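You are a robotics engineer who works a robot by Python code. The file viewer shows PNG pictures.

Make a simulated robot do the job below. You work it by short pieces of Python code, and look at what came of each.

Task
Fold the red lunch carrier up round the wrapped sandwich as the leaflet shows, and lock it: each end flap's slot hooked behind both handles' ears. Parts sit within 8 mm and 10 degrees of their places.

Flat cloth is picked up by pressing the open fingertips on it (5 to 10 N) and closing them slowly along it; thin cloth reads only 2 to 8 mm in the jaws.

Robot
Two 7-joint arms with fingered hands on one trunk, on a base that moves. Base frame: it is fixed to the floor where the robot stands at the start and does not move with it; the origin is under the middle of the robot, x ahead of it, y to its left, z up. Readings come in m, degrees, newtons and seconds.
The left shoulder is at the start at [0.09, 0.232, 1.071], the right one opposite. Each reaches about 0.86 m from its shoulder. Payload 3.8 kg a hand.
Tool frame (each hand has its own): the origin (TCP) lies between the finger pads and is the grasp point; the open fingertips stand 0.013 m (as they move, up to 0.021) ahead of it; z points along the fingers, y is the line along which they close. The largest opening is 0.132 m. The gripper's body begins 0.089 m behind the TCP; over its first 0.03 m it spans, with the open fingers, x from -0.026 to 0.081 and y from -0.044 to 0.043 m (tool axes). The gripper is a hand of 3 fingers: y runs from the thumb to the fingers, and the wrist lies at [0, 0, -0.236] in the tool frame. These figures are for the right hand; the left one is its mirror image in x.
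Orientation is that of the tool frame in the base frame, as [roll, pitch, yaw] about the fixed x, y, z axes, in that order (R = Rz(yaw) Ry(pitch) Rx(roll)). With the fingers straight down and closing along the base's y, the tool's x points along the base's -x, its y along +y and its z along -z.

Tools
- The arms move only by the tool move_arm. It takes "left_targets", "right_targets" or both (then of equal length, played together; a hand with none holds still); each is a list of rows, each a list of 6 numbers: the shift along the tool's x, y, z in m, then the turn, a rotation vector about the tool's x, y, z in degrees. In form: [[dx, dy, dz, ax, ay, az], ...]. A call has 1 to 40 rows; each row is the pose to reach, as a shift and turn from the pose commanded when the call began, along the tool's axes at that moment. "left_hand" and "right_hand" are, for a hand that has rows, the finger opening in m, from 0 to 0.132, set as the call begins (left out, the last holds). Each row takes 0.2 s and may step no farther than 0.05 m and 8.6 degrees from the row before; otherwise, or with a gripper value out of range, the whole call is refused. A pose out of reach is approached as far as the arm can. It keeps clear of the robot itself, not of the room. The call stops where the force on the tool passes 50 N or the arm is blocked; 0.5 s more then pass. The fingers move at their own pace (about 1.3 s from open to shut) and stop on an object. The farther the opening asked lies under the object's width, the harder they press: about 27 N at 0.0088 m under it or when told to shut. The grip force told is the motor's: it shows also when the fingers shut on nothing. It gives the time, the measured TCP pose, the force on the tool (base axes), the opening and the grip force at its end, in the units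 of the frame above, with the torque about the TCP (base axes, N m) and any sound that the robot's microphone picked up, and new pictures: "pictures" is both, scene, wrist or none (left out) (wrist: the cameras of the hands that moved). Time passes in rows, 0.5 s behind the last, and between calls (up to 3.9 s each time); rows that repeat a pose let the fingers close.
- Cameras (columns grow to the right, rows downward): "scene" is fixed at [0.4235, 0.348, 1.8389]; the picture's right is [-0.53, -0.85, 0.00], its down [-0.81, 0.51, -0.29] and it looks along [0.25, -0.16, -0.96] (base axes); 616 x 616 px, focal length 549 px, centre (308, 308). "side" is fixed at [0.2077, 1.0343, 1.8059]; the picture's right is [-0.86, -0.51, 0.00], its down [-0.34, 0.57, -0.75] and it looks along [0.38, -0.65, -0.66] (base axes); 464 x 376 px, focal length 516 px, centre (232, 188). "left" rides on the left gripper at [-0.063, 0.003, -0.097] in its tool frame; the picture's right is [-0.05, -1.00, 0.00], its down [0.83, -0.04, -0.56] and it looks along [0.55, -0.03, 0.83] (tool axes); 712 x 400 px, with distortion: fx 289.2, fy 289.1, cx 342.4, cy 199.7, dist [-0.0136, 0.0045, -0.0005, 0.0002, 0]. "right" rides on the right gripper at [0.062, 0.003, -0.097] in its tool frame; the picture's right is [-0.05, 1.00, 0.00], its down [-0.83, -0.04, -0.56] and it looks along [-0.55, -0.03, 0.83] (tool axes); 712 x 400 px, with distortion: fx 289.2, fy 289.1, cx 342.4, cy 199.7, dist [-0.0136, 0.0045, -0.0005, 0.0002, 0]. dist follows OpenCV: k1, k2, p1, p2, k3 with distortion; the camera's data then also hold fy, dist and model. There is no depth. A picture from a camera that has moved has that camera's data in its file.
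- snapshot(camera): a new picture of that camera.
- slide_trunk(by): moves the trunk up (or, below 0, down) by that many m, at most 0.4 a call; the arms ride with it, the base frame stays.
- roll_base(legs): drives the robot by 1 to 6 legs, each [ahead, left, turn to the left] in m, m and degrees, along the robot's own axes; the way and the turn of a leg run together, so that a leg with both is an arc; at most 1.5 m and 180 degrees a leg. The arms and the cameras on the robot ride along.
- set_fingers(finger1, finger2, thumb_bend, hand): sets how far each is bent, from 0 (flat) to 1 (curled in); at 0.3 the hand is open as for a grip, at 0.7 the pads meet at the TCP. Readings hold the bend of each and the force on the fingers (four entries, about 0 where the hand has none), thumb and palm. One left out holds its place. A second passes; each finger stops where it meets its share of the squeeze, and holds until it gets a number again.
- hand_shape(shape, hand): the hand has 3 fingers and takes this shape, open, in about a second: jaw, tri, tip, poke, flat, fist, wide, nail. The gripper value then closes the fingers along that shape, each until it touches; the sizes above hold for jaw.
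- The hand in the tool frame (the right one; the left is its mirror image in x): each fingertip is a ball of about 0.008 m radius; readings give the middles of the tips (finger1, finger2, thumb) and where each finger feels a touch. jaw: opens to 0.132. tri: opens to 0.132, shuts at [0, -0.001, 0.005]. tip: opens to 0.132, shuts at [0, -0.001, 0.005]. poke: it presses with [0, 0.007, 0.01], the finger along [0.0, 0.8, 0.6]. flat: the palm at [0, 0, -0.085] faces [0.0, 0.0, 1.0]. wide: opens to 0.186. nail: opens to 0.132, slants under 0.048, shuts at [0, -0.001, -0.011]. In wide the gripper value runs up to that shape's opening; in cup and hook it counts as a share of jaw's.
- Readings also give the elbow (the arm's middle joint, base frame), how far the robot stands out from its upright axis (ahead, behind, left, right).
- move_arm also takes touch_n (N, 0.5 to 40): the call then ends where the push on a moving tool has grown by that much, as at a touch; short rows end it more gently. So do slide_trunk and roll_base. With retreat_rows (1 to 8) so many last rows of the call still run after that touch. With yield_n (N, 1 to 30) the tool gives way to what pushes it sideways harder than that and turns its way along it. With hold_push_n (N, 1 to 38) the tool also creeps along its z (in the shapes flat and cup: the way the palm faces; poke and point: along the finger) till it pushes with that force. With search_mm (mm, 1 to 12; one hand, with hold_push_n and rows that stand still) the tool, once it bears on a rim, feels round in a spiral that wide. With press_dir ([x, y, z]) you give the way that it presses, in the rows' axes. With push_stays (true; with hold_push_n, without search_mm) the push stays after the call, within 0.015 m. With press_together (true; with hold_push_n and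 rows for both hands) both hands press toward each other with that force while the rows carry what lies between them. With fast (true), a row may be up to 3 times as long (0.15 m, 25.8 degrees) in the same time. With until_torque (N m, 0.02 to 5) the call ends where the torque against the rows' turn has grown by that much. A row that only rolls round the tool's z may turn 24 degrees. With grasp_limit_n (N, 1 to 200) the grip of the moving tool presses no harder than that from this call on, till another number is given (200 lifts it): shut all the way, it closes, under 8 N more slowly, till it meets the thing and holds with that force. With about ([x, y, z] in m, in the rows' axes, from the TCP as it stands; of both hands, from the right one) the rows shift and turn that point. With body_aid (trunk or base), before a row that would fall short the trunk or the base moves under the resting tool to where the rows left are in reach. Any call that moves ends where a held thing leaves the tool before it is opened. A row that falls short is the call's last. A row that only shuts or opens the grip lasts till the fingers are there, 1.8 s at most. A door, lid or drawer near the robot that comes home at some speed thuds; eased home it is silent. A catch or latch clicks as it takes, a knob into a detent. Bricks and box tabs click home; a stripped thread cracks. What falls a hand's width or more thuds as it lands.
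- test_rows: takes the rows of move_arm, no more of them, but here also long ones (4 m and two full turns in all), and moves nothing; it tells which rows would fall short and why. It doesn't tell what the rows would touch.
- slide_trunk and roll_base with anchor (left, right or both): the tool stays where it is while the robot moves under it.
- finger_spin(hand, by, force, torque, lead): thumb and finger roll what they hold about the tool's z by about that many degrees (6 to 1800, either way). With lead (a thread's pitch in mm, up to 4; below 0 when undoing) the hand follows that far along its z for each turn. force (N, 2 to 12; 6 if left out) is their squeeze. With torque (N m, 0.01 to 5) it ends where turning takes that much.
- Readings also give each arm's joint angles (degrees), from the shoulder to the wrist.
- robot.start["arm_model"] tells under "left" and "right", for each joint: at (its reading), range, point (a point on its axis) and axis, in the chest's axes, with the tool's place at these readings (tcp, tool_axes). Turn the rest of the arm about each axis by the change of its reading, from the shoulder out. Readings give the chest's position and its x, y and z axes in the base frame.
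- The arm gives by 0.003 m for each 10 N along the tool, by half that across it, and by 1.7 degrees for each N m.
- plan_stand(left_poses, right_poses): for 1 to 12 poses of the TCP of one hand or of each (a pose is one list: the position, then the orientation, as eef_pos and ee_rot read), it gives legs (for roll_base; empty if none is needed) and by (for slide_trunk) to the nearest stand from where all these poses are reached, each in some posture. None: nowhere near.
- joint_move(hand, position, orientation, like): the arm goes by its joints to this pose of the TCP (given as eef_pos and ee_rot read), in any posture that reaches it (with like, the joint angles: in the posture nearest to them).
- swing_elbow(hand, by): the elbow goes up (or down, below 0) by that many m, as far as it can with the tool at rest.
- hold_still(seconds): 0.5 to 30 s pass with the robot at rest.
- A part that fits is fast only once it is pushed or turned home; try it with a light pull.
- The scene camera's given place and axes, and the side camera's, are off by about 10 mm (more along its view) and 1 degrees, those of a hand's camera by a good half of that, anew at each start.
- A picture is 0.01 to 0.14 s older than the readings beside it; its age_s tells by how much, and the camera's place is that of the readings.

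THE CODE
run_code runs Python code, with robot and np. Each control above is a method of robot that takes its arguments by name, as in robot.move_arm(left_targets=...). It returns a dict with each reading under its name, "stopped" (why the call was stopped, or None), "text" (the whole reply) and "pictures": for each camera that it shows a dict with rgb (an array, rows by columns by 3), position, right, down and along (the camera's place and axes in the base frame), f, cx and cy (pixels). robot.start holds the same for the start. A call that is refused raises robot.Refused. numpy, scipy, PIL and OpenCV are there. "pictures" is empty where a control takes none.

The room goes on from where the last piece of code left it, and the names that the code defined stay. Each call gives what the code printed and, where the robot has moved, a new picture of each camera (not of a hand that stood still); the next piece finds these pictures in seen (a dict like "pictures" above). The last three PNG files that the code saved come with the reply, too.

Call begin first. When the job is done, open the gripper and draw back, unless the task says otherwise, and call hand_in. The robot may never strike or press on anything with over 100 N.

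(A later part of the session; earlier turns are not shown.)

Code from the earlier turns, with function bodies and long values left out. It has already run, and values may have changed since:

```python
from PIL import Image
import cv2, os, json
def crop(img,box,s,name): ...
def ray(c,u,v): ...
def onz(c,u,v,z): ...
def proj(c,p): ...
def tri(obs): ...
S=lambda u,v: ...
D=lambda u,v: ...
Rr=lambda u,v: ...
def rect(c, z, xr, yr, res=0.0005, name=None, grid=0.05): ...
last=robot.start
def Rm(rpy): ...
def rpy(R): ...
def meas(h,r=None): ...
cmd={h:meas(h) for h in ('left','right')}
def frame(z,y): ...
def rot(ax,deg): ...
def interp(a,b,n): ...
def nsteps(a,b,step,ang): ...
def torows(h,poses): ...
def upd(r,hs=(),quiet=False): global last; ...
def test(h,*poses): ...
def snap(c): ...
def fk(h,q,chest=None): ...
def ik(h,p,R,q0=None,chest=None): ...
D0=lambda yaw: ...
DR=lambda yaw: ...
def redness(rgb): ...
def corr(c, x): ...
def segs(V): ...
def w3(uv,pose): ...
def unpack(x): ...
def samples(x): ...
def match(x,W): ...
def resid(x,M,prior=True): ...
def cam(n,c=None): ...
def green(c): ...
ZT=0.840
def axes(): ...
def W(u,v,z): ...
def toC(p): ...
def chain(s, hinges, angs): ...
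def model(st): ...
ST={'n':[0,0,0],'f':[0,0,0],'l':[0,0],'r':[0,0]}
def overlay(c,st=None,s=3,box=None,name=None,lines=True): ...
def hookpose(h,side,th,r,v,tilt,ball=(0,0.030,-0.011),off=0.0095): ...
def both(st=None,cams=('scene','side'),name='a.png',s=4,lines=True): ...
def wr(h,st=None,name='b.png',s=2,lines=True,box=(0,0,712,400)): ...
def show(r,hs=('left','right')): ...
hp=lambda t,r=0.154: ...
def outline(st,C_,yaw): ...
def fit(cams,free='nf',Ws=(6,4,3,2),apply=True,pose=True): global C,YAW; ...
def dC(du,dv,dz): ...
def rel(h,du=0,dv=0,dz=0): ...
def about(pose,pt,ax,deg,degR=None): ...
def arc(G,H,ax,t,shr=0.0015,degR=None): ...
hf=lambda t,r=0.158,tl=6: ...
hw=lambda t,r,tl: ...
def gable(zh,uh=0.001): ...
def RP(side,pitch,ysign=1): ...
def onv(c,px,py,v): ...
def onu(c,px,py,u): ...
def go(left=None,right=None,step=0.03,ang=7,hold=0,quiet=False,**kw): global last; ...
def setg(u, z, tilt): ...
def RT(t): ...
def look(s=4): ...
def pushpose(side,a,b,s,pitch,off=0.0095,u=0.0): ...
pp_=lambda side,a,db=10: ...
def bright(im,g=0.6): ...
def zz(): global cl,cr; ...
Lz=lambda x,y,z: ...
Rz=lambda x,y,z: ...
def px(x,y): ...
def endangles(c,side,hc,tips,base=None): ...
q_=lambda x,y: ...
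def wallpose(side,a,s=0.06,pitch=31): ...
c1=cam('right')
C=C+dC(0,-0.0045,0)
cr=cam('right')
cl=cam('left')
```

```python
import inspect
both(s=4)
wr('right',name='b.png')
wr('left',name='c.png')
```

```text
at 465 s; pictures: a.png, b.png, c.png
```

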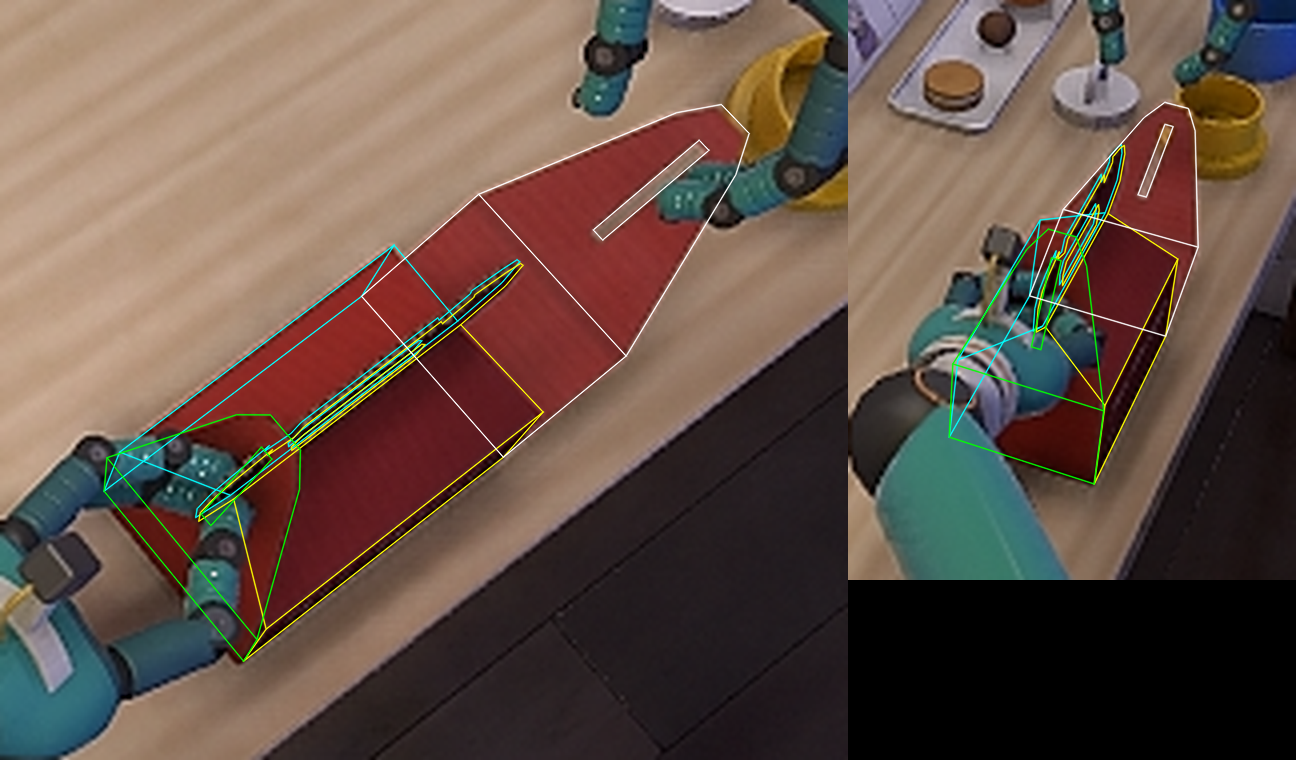

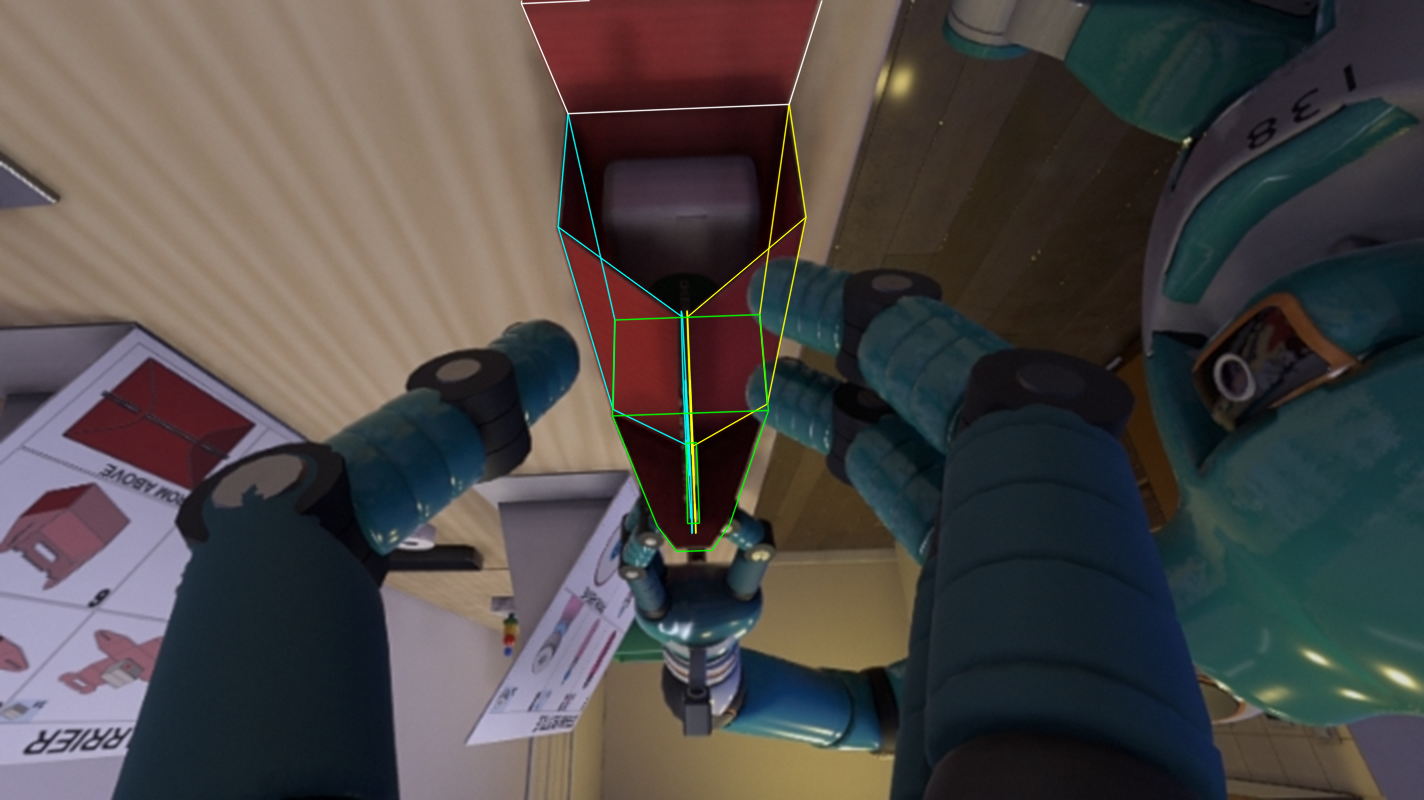

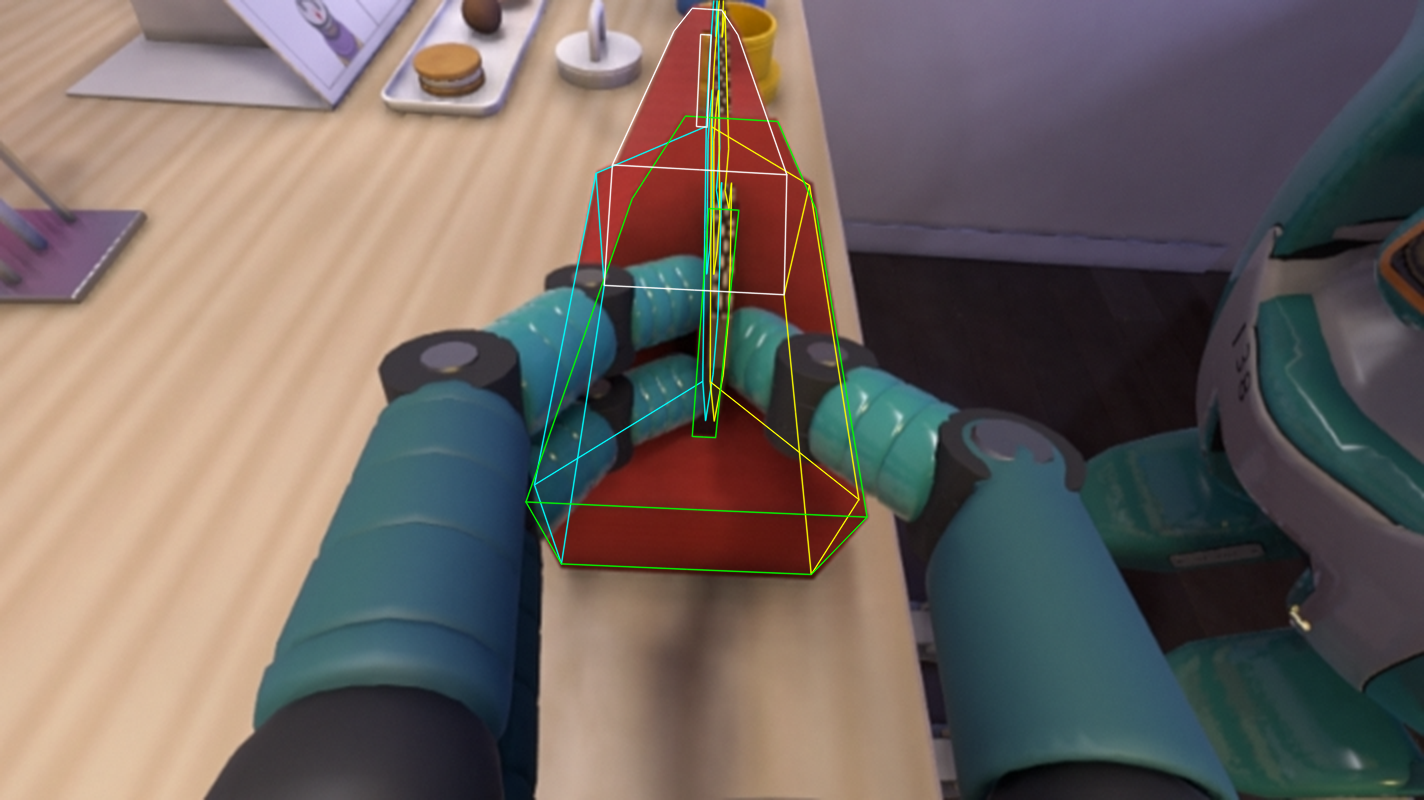

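```python
Ra=RP(-1,62,-1)
def rz(a): 
    a=np.radians(a); return np.array([[np.cos(a),-np.sin(a),0],[np.sin(a),np.cos(a),0],[0,0,1]])
for a in (90,-90):
    Rm=RP(-1,58,-1)@rz(a); print(a, 'cam dir (tool x) in uvz', np.round(axes().T@Rm[:,0],2))
print('final tool x',np.round(axes().T@RP(-1,50,1)[:,0],2))
print({k:v for k,v in last.items() if 'joint' in k})
p0=pushpose(-1,24,28,0.125,50); print(toC(p0[0]))
for a,b,s in ((22,26,0.09),): print(toC(pushpose(-1,a,b,s,50)[0]))
```

```text
90 cam dir (tool x) in uvz [-1. -0. -0.]
-90 cam dir (tool x) in uvz [ 1. -0. -0.]
final tool x [-0.    0.77  0.64]
{'left_joint angles': [96.7, 94.0, -65.2, 120.8, 161.1, -39.6, 15.9], 'right_joint angles': [123.5, 83.6, -63.7, 110.7, 126.7, -80.8, -120.9], "left joints allow a turn about the tool's z of": [230.0, -150.0]}
[ 0.     -0.2711  0.0765]
[ 0.     -0.2423  0.0548]
at 465 s; pictures: none, as the robot has not moved
```

```python
pA=W(0,-0.21,0.20)
test('right',(pA,RP(-1,62,-1)),(pA,RP(-1,58,-1)@rz(90)),(pA,RP(-1,50,1)),(p0[0]+dC(0,0,0.04),p0[1]),p0,pushpose(-1,22,26,0.09,50),pp_(-1,55),pp_(-1,79),pushpose(-1,90,116,0.074,31,off=0.0105))
cs=cam('scene');cd=cam('side');cl=cam('left')
def crop(c,P,r,s):
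    x,y=proj(c,np.array([P]))[0]; b=(int(x-r),int(y-r),int(x+r),int(y+r)); print(b)
    return np.array(Image.fromarray(c['rgb']).crop(b).resize((2*r*s,2*r*s),Image.LANCZOS)),b
P=W(-0.04,-0.31,0.03)
ims=[]
for c in (cs,cd,cl):
    im,b=crop(c,P,40,8); im=im.copy()
    for z,col in ((0.05,(0,255,0)),(0.0,(0,255,255))):
        th=np.linspace(0,2*np.pi,40); pts=np.array([W(-0.04+0.035*np.cos(t),-0.31+0.035*np.sin(t),z) for t in th])
        cv2.polylines(im,[np.round((proj(c,pts)-b[:2])*8).astype(np.int32)],False,col,1)
    ims.append(im)
Image.fromarray(np.hstack(ims)).save('a.png')
```

```text
right hand would fall short: row 3, 4, 5, 6, 7, 8, 9 (row 3: joint 6, 7 at its end (1 is at the shoulder); short by 0.002 m and 116.0 degrees; another posture of the arm reaches the last pose; with body_aid the robot looks for a place from which the rows are in reach)
right fingertips at the last pose, as now bent (base frame): [[0.585, 0.005, 0.982], [0.585, -0.008, 0.962], [0.533, -0.009, 0.973]]
(513, 201, 593, 281)
(316, 95, 396, 175)
(337, -17, 417, 62)
at 465 s; pictures: scene, side, a.png
```

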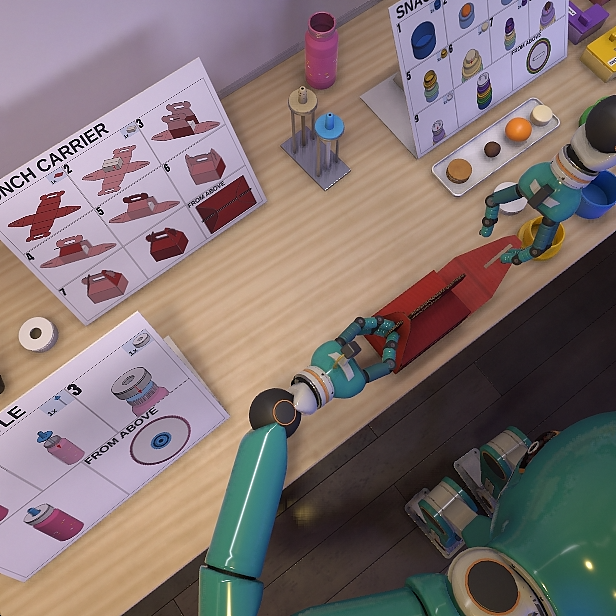

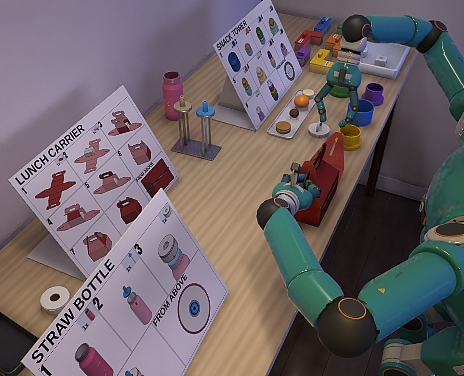

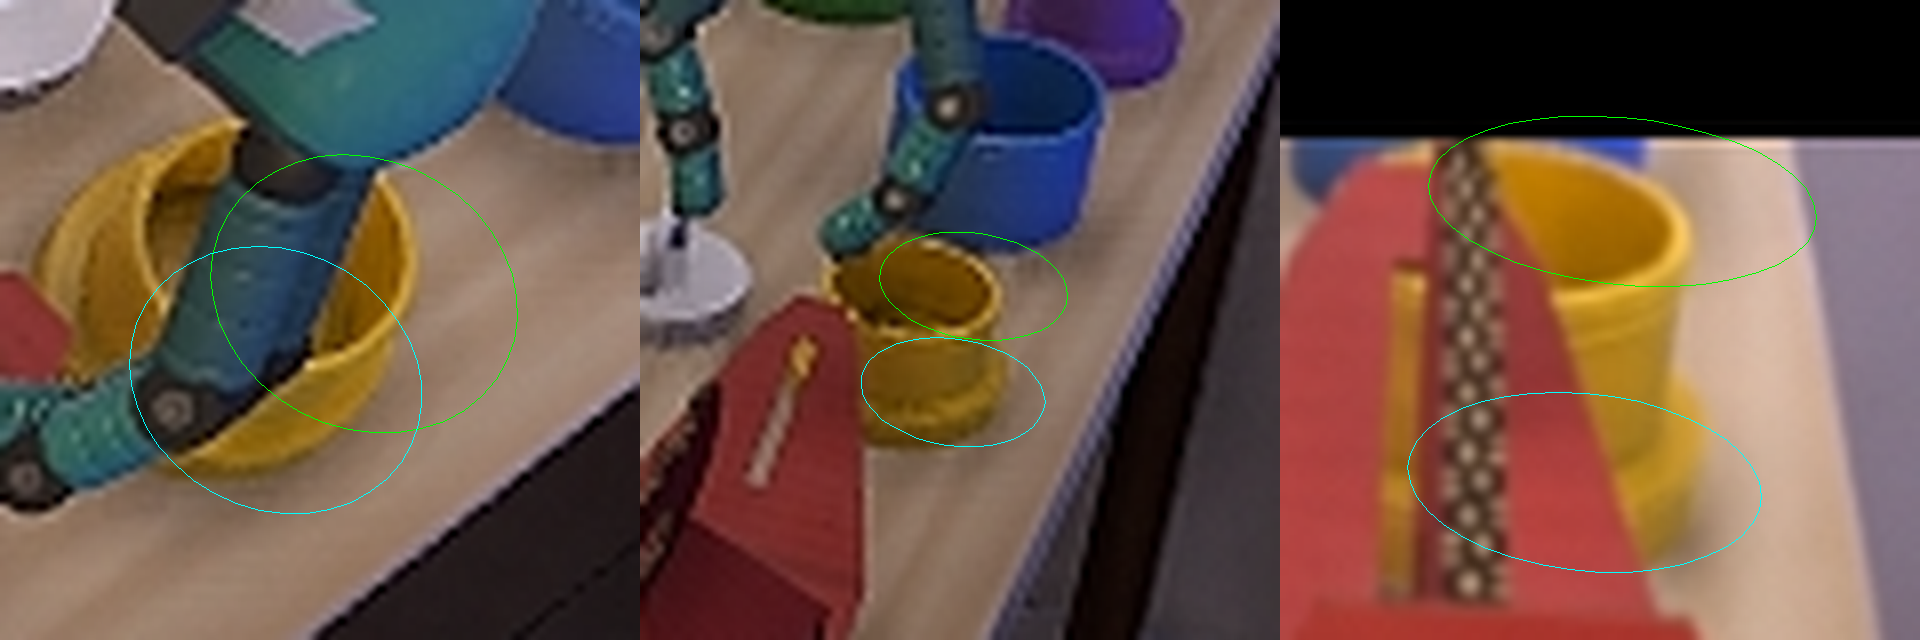

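```python
try:
    print(toC(tri([(cs,(547.4,231.6)),(cd,(350.1,130.9))])))
except Exception as e:
    print(e)
for a in (90,-90):
    print(a); test('right',(pA,RP(-1,62,-1)),(pA,RP(-1,58,-1)@rz(a)))
test('right',(pA,RP(-1,62,-1)),(pA,RP(-1,58,-1)@rz(-90)),(pA,RP(-1,50,1)),(p0[0]+dC(0,0,0.04),p0[1]),p0,pushpose(-1,22,26,0.09,50),pp_(-1,55),pp_(-1,79),pushpose(-1,90,116,0.074,31,off=0.0105))
print([j['range'] for j in robot.start['arm_model']['right']['joints']] if 'joints' in robot.start['arm_model']['right'] else robot.start['arm_model']['right'])
```

```text
not enough values to unpack (expected 3, got 2)
90
every row is in reach
right fingertips at the last pose, as now bent (base frame): [[0.561, -0.129, 1.048], [0.585, -0.127, 1.048], [0.578, -0.173, 1.021]]
-90
right hand would fall short: row 2 (row 2: joint 6, 7 at its end (1 is at the shoulder); short by 0.001 m and 29.0 degrees; another posture of the arm reaches the last pose; with body_aid the robot looks for a place from which the rows are in reach)
right fingertips at the last pose, as now bent (base frame): [[0.589, -0.17, 1.02], [0.565, -0.172, 1.022], [0.573, -0.127, 1.05]]
right hand would fall short: row 2, 3, 4, 5, 6, 7, 8, 9 (row 2: joint 6, 7 at its end (1 is at the shoulder); short by 0.001 m and 29.0 degrees; another posture of the arm reaches the last pose; with body_aid the robot looks for a place from which the rows are in reach)
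right fingertips at the last pose, as now bent (base frame): [[0.585, 0.005, 0.982], [0.585, -0.008, 0.962], [0.533, -0.009, 0.973]]
{'at': [122.64, 49.94, -44.93, 115.14, 115.95, -114.68, 11.33], 'range': [[-66.0, 170.0], [-23.0, 147.0], [-147.0, 147.0], [2.0, 144.0], [-164.0, 164.0], [-115.0, 115.0], [-172.0, 172.0]], 'point': [[0.02, -0.1739, 0.0], [0.0372, -0.2336, 0.03], [0.1057, -0.2707, 0.0874], [0.2637, -0.3332, 0.2388], [0.2481, -0.2485, 0.289], [0.1762, -0.0682, 0.3462], [0.2025, -0.0682, 0.2979]], 'axis': [[0.0, -0.9553, 0.2955], [0.5394, -0.2488, -0.8044], [0.7082, -0.3828, 0.5933], [-0.7035, -0.4541, 0.5467], [-0.3553, 0.8909, 0.2829], [0.8613, 0.1945, 0.4694], [0.4783, 0.0009, -0.8782]], 'slides': [False, False, False, False, False, False, False], 'tcp': [0.2892, -0.068, 0.1387], 'tool_axes': [[-0.8782, 0.0019, -0.4783], [0.0013, 1.0, 0.0017], [0.4783, 0.0009, -0.8782]]}
at 465 s; pictures: scene, side
```

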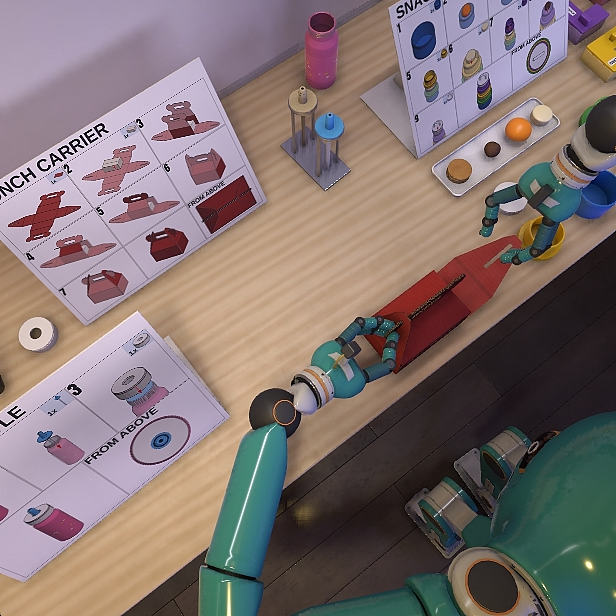

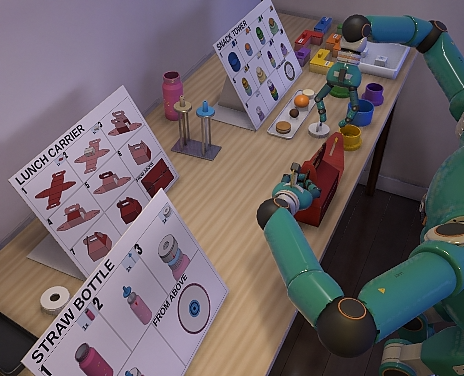

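```python
p,e=tri([(cs,547.4,231.6),(cd,350.1,130.9)]); print(toC(p),e)
go(right=(pA,RP(-1,62,-1)),step=0.02)
upd(robot.hand_shape(shape='jaw',hand='right'),[],quiet=True)
go(right=(pA,RP(-1,58,-1)@rz(90)),right_hand=0.004)
test('right',(pA,RP(-1,50,1)),(p0[0]+dC(0,0,0.04),p0[1]),p0,pushpose(-1,22,26,0.09,50),pp_(-1,55),pp_(-1,79),pushpose(-1,90,116,0.074,31,off=0.0105))
show(last)
```

```text
[-0.0187 -0.3053  0.0455] [1.0114059575237444e-05, 1.0114059575232246e-05]
 t466 right uvz [-0.0017 -0.2117  0.1974] rpy [-179.7, 28.3, -83.7] F [-0.3, -0.5, 0.1] gap 0.0344 gf 0.0 ff [0.0, 0.0, 0.0, 0.0, 0.0, 0.0] q [ 121   92  -60  108  131  -87 -129] touch None
 t470 right uvz [ 0.0003 -0.2096  0.1997] rpy [148.0, -0.3, -174.2] F [0.1, -0.6, 0.6] gap 0.0597 gf 0.0 ff [0.0, 0.1, 0.0, 0.0, 0.1, 0.0] q [128  95 -71 108 135 -82 -43] touch None
every row is in reach
right fingertips at the last pose, as now bent (base frame): [[0.593, 0.005, 0.983], [0.592, -0.008, 0.962], [0.518, -0.009, 0.972]]
 t470 left uvz [-0.0012  0.0807  0.1338] rpy [179.1, 68.8, 95.4] F [0.0, 0.6, 0.5] gap 0.0 gf 16.0 ff [7.8, 6.8, 0.0, 0.1, 14.4, 0.0] q [ 97  94 -65 121 161 -40  16] touch [[-0.0119, 0.0034, 0.005], [0.0107, 0.0021, 0.0042], [0.0, -0.0007, 0.0051]]
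 t470 right uvz [ 0.0003 -0.2096  0.1997] rpy [148.0, -0.3, -174.2] F [0.1, -0.6, 0.6] gap 0.0597 gf 0.0 ff [0.0, 0.1, 0.0, 0.0, 0.1, 0.0] q [128  95 -71 108 135 -82 -43] touch None
at 470 s; pictures: scene, right, side
```

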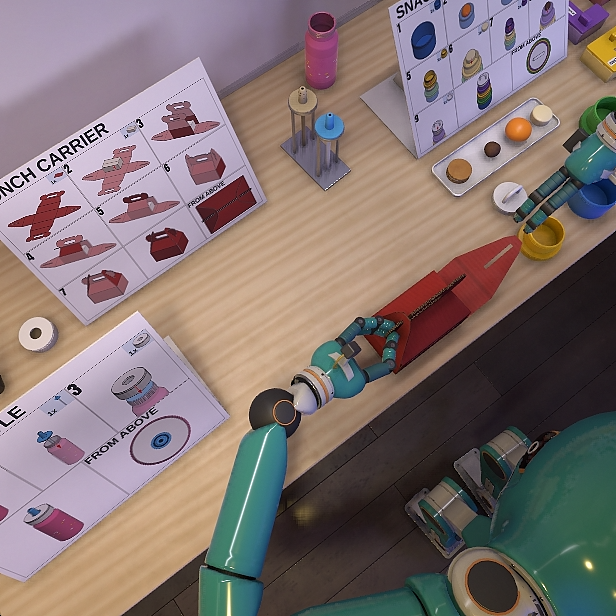

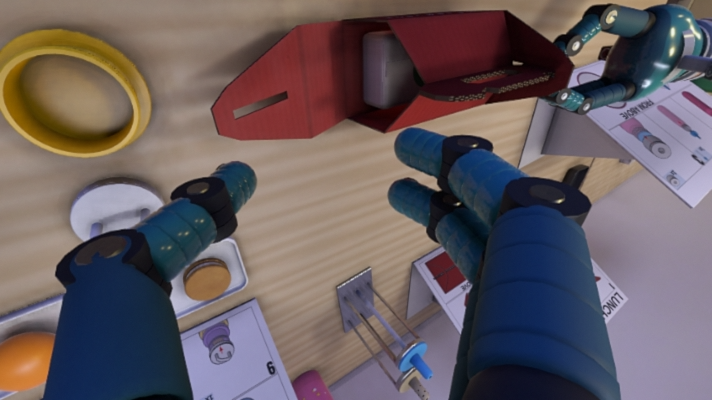

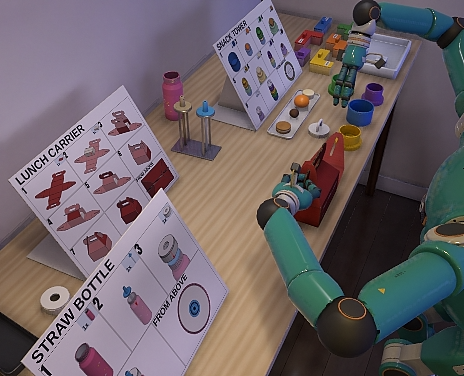

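```python
go(right=(pA,RP(-1,50,1)),right_hand=0.004,hold=3)
for i in range(3):
    go(left=rel('left',0,0,-0.0022),hold=2)
both(s=4)
wr('right',name='b.png')
wr('left',name='c.png',lines=False)
```

```text
t475 right uvz [-0.0014 -0.2104  0.1987] rpy [179.8, -40.0, 96.1] F [0.3, -1.0, 0.4] gap 0.0039 gf 0.2 ff [0.1, 0.1, 0.0, 0.0, 0.0, 0.0] q [130  99 -78 108 142 -76  39] touch None
 t476 left uvz [-0.0007  0.0799  0.1337] rpy [179.0, 68.8, 95.4] F [0.6, 0.0, 2.1] gap 0.0 gf 16.0 ff [7.9, 6.9, 0.0, 0.1, 14.7, 0.0] q [ 92  93 -61 121 159 -40  17] touch [[-0.0115, 0.0028, 0.0051], [0.011, 0.0026, 0.0059], [0.0003, -0.0009, 0.0041]]
 t476 left uvz [-0.0001  0.0791  0.1305] rpy [178.9, 68.9, 95.3] F [1.2, -0.5, 2.9] gap 0.0 gf 16.4 ff [7.9, 6.8, 0.0, 0.0, 14.6, 0.0] q [ 92  93 -61 121 160 -40  16] touch [[-0.0121, 0.0026, 0.0053], [0.0114, 0.0016, 0.0049], [-0.0001, -0.0016, 0.0045]]
 t477 left uvz [0.     0.0804 0.1272] rpy [178.9, 68.9, 95.3] F [0.5, 0.5, 3.2] gap 0.0 gf 15.4 ff [7.9, 6.9, 0.1, 0.0, 14.8, 0.1] q [ 88  92 -57 120 157 -40  18] touch [[-0.0121, 0.0036, 0.0042], [0.0114, 0.0018, 0.0055], [-0.0002, -0.0005, 0.0044]]
at 477 s; pictures: scene, right, left, side, a.png, b.png, c.png
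```

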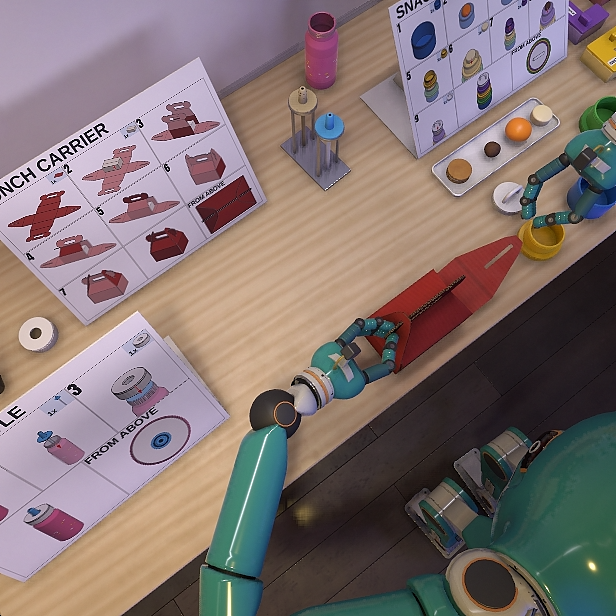

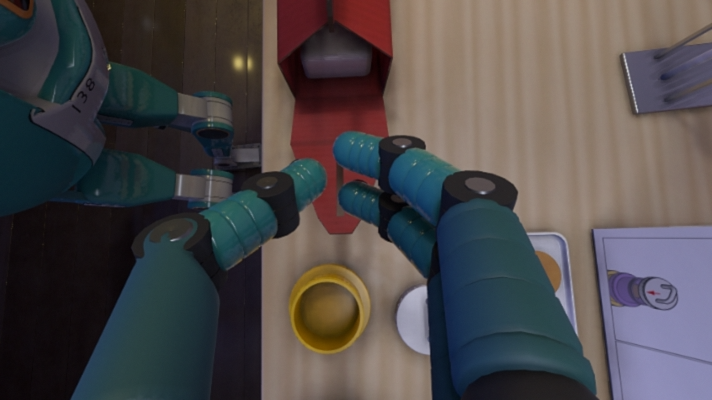

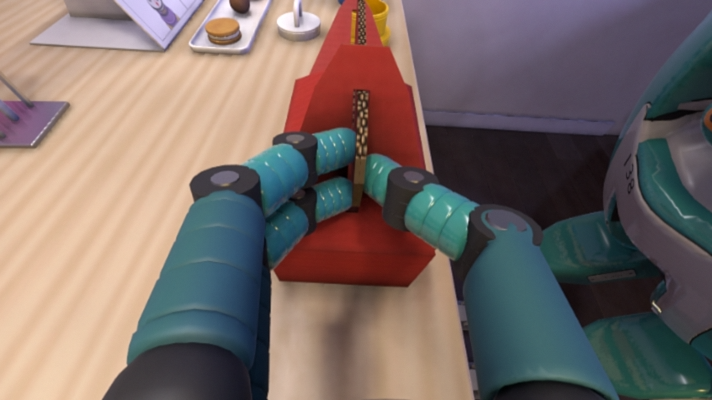

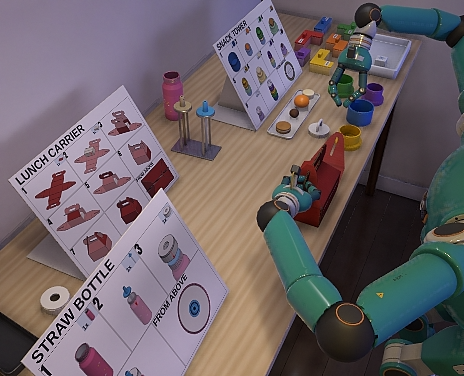

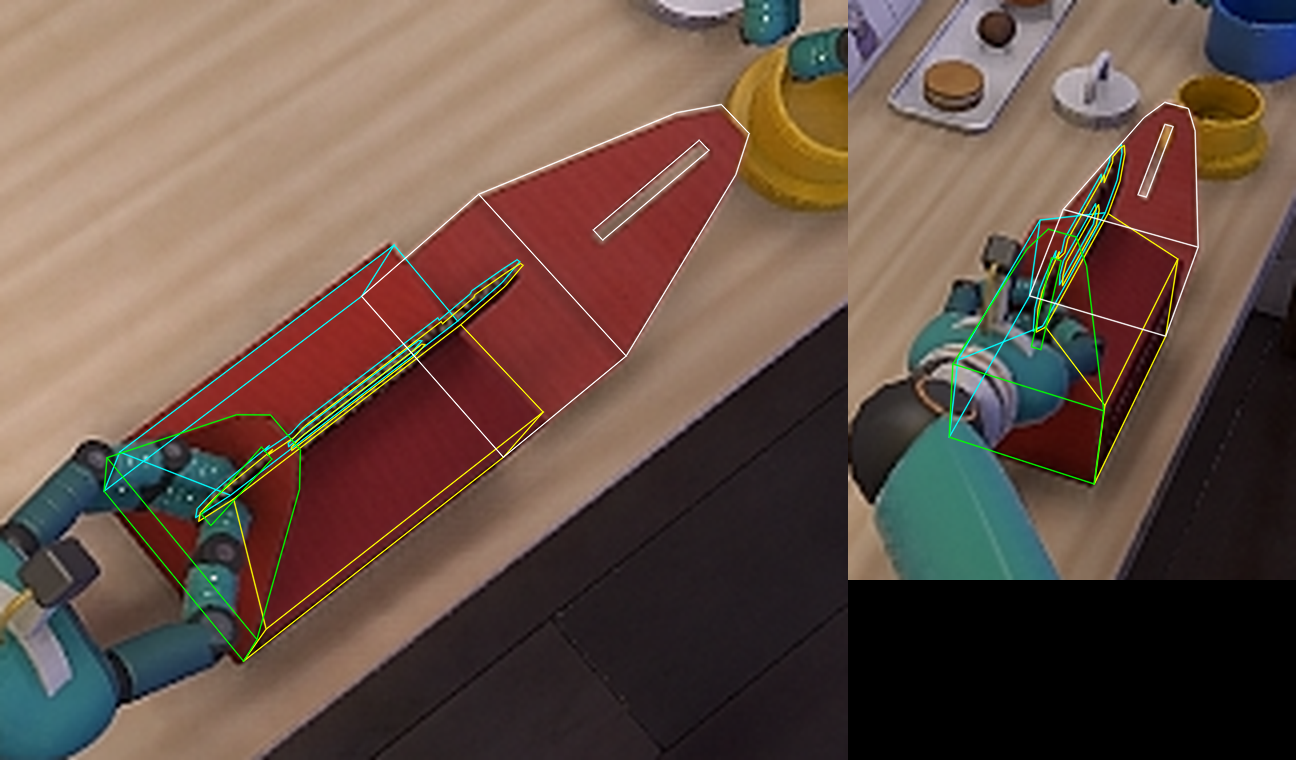

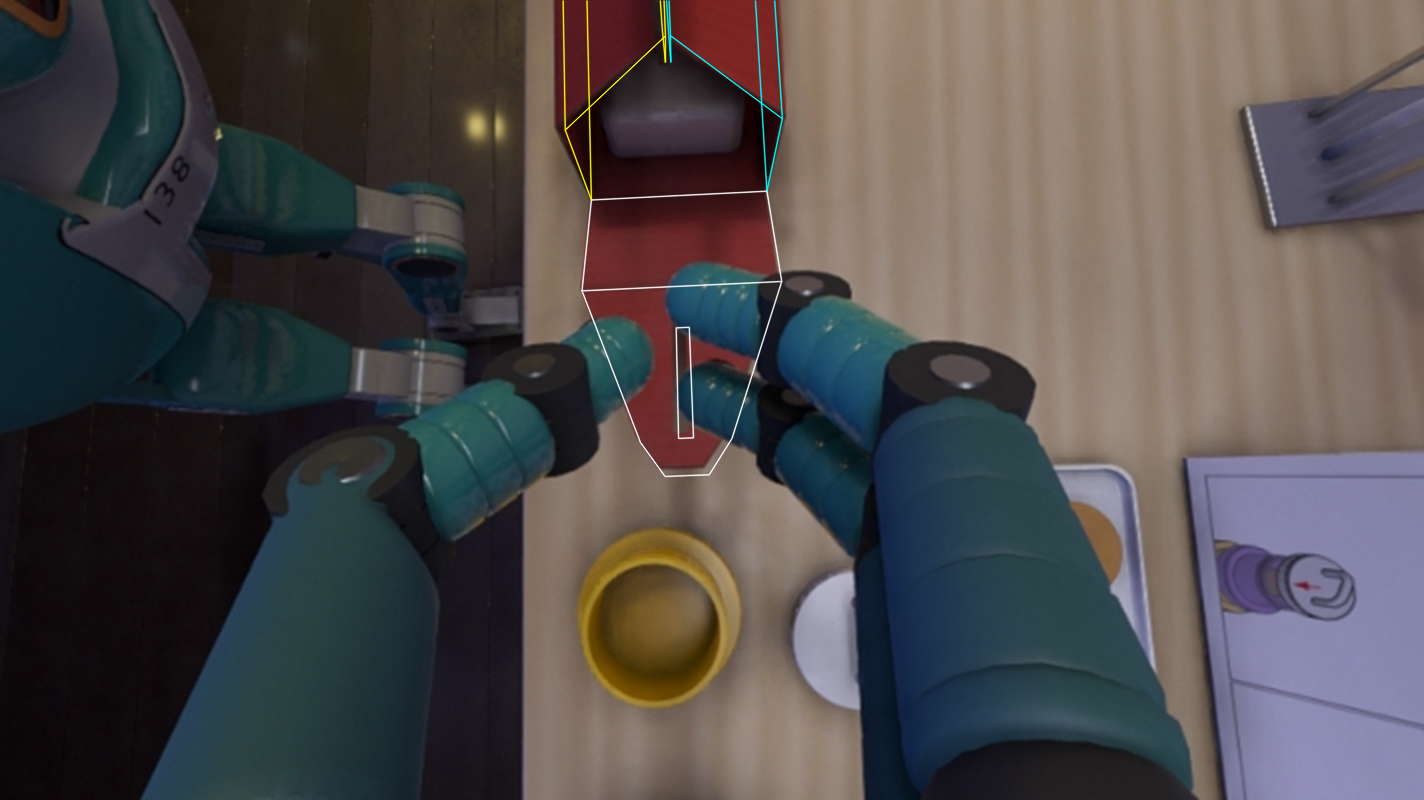

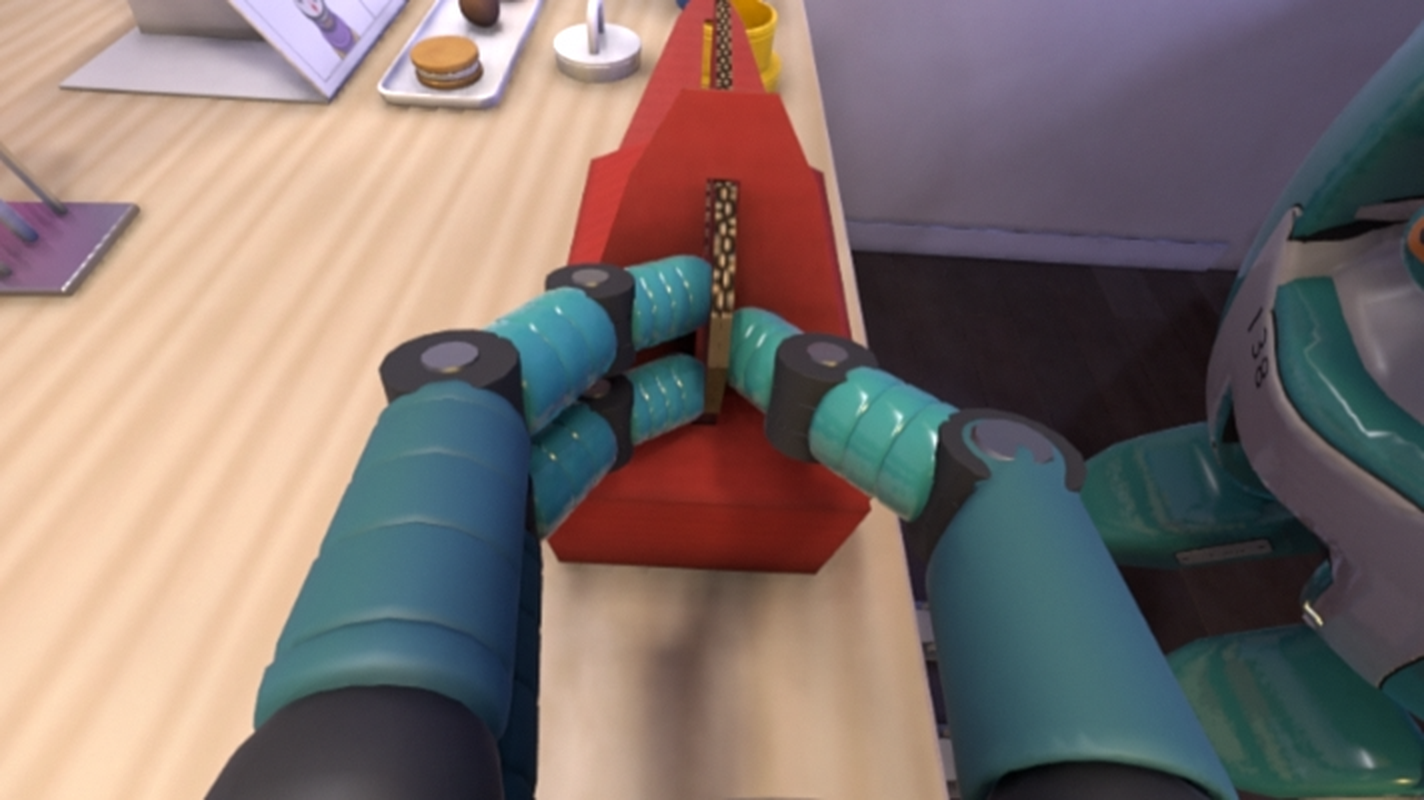

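```python
setg(0,0.0985,0)
p0=pushpose(-1,25,29,0.121,50); print(toC(p0[0]))
go(right=[(p0[0]+dC(0,0,0.045),p0[1])],step=0.02,hold=2)
go(right=[p0],step=0.01,hold=2)
both(s=4); wr('right',name='b.png')
```

```text
[-0.     -0.2662  0.0776]
 t478 right uvz [-0.0042 -0.2649  0.1221] rpy [179.8, -40.1, 96.1] F [0.3, -0.7, -0.8] gap 0.0039 gf 0.0 ff [0.0, 0.0, 0.0, 0.1, 0.0, 0.1] q [118 106 -82 110 142 -70  24] touch None
 t480 right uvz [-0.0012 -0.2665  0.0752] rpy [179.8, -40.0, 96.2] F [0.7, 0.6, -0.2] gap 0.0039 gf 0.1 ff [0.1, 0.0, 0.0, 0.0, 0.0, 0.0] q [113 105 -84 111 140 -65  19] touch None
at 480 s; pictures: scene, right, side, a.png, b.png
```

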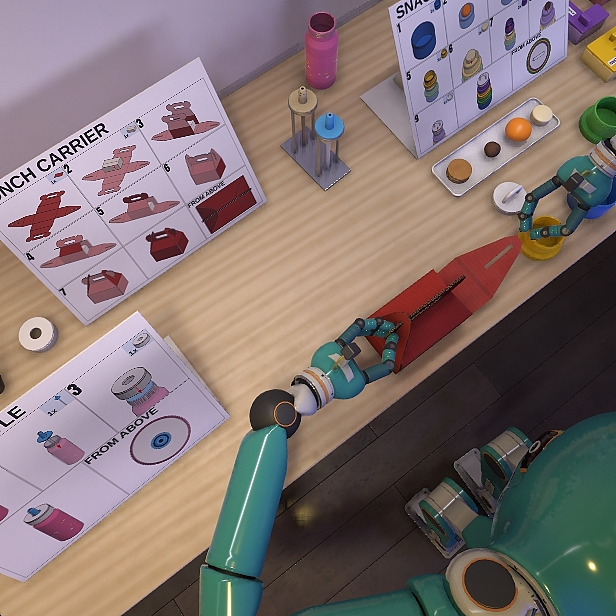

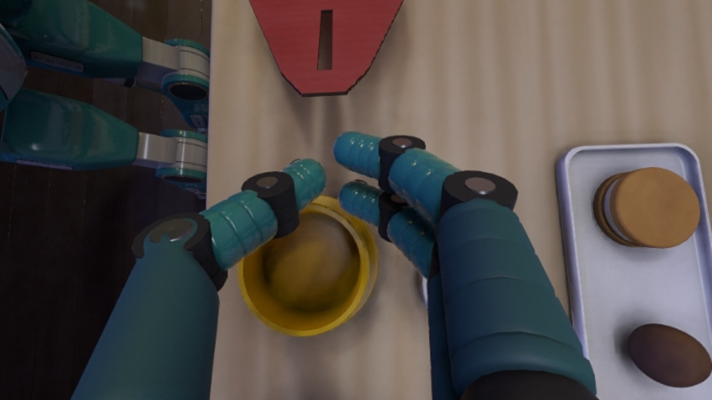

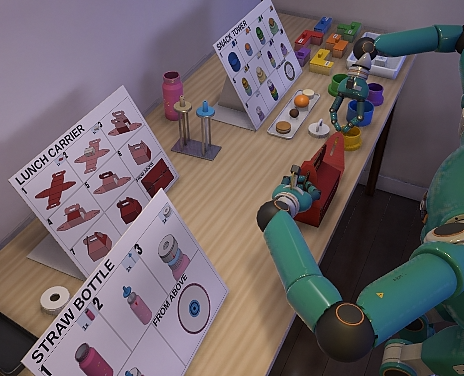

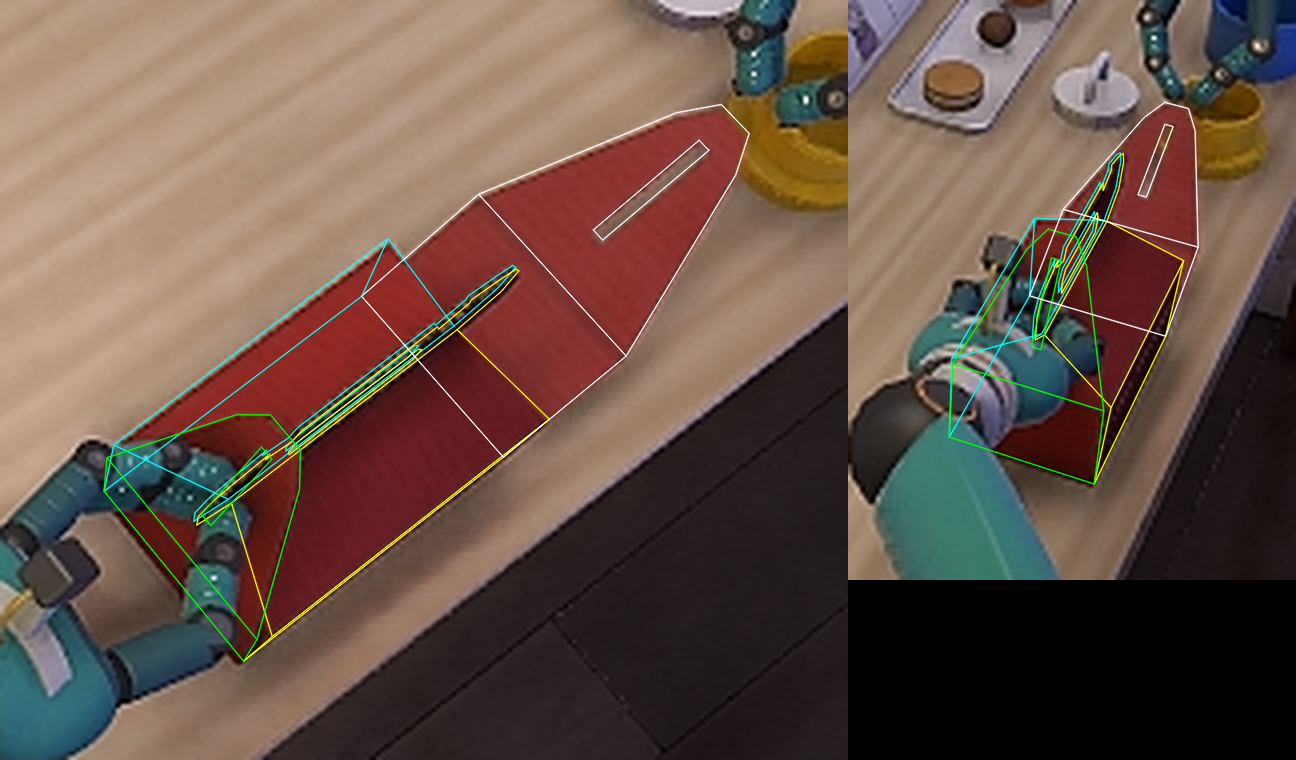

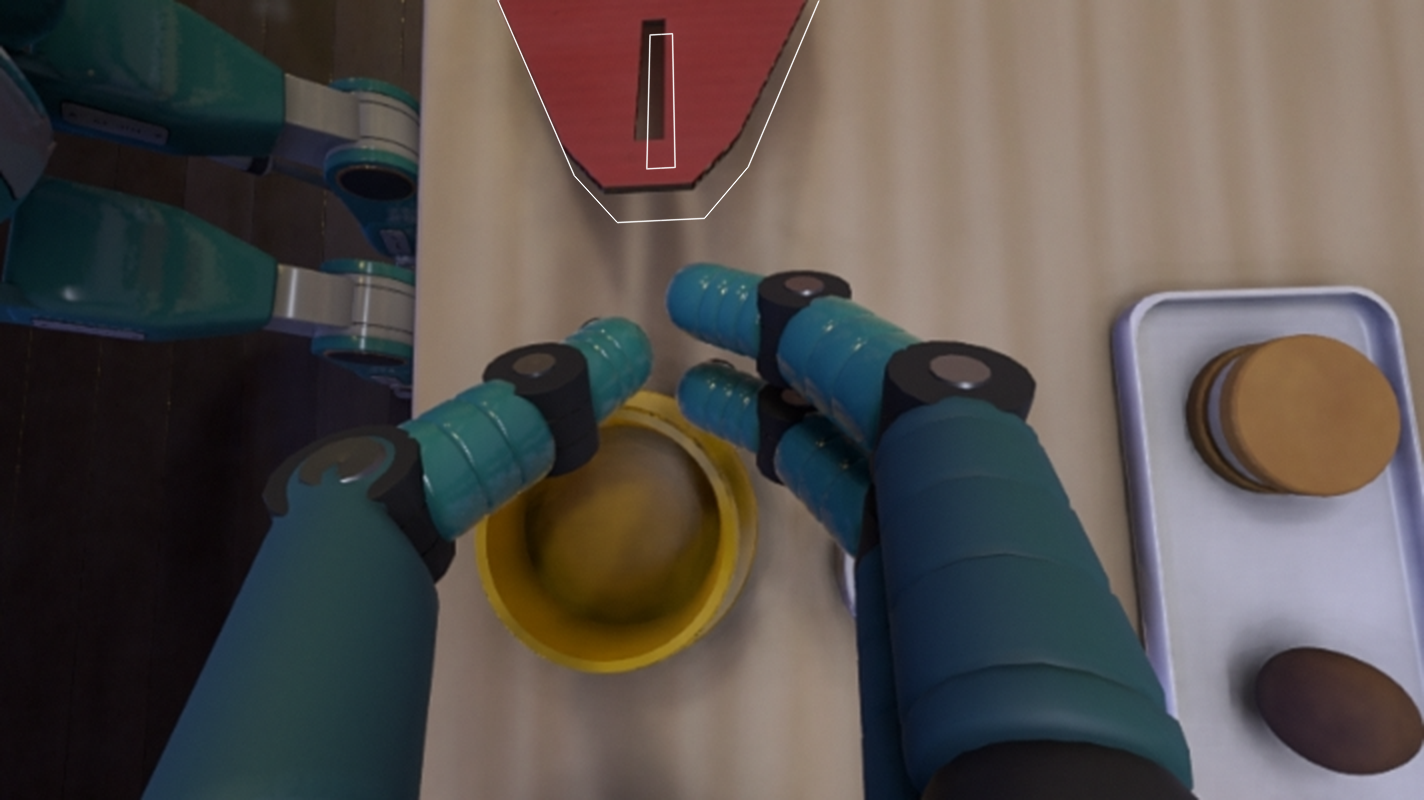

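```python
cams=[cam('scene'),cam('side'),cam('right'),cam('left')]
fit(cams,free='r',apply=False)
fit(cams[:2],free='rnf',apply=False)
fit(cams,free='rnf',Ws=(8,6,4,3,2),apply=False)
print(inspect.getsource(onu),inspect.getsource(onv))
c=cams[2]
for px in ((605,187),(694,184)):
    for z in (0.07,0.075,0.08,0.085):
        o,d=ray(c,px[0]/2,px[1]/2); t=(ZT+z-o[2])/d[2]; print(px,z,toC(o+t*d))
```

```text
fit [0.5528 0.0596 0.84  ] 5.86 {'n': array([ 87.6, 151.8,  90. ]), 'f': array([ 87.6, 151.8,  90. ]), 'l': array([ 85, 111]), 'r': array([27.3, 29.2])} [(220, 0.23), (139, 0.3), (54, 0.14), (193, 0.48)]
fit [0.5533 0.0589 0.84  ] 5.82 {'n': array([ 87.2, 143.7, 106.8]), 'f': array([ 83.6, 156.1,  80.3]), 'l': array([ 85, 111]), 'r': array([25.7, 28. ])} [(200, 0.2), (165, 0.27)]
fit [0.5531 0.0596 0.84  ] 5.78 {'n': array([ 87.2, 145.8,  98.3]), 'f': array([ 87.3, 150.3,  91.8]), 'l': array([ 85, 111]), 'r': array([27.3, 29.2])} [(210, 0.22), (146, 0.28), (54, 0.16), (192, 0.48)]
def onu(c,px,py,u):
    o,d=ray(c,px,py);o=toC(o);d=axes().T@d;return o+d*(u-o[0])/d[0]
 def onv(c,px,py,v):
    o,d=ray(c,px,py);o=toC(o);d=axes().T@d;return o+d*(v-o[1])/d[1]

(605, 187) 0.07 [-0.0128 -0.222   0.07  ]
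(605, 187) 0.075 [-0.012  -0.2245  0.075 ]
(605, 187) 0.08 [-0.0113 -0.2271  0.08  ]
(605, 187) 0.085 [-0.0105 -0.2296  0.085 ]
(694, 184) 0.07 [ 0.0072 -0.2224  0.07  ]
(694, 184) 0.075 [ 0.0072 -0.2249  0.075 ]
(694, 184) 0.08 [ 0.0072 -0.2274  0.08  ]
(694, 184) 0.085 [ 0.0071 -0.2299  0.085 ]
at 480 s; pictures: none, as the robot has not moved
```

```python
C=np.array([0.5532,0.0592,ZT]);YAW=5.85;ST['r']=[27.3,29.2]
path=[pushpose(-1,23,27,0.105,50),pushpose(-1,23,27,0.09,50)]
print([toC(p[0]) for p in path])
go(right=path,step=0.008)
path=[pushpose(-1,a,a+min(10,4+(a-22)*0.3),0.088-0.013*(a-20)/70,50-20*(a-20)/70) for a in range(25,56,3)]
go(right=path,step=0.012,hold=2); show(last,['left'])
ST['r']=[55,65]
fit([cam('scene'),cam('side')],free='r',pose=False)
both(s=4); wr('right',name='b.png'); wr('left',name='c.png',lines=False)
```

```text
[array([-0.    , -0.2546,  0.0642]), array([-0.    , -0.2412,  0.0574])]
 t481 right uvz [-0.0011 -0.2417  0.057 ] rpy [179.8, -39.9, 96.1] F [0.8, 0.4, 0.6] gap 0.0039 gf 0.0 ff [0.0, 0.1, 0.1, 0.1, 0.1, 0.0] q [111 103 -84 115 138 -59  22] touch None
 t484 right uvz [-0.0009 -0.1732  0.1219] rpy [179.9, -49.9, 96.1] F [0.4, 0.0, 0.2] gap 0.004 gf 0.1 ff [0.2, 0.1, 0.0, 0.0, 0.1, 0.0] q [119 100 -85 117 147 -55  27] touch None
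 t484 left uvz [0.0007 0.0781 0.127 ] rpy [179.0, 68.8, 95.4] F [0.6, -1.3, 2.0] gap 0.0 gf 16.3 ff [7.9, 6.8, 0.0, 0.1, 15.0, 0.0] q [ 88  92 -57 120 157 -40  18] touch [[-0.012, 0.0037, 0.0052], [0.0112, 0.0019, 0.0053], [0.0001, -0.002, 0.0036]]
fit [0.5532 0.0592 0.84  ] 5.85 {'n': array([ 87.6, 151.8,  90. ]), 'f': array([ 87.6, 151.8,  90. ]), 'l': array([ 85, 111]), 'r': array([53.6, 65. ])} [(210, 0.25), (135, 0.25)]
at 484 s; pictures: scene, right, side, a.png, b.png, c.png
```

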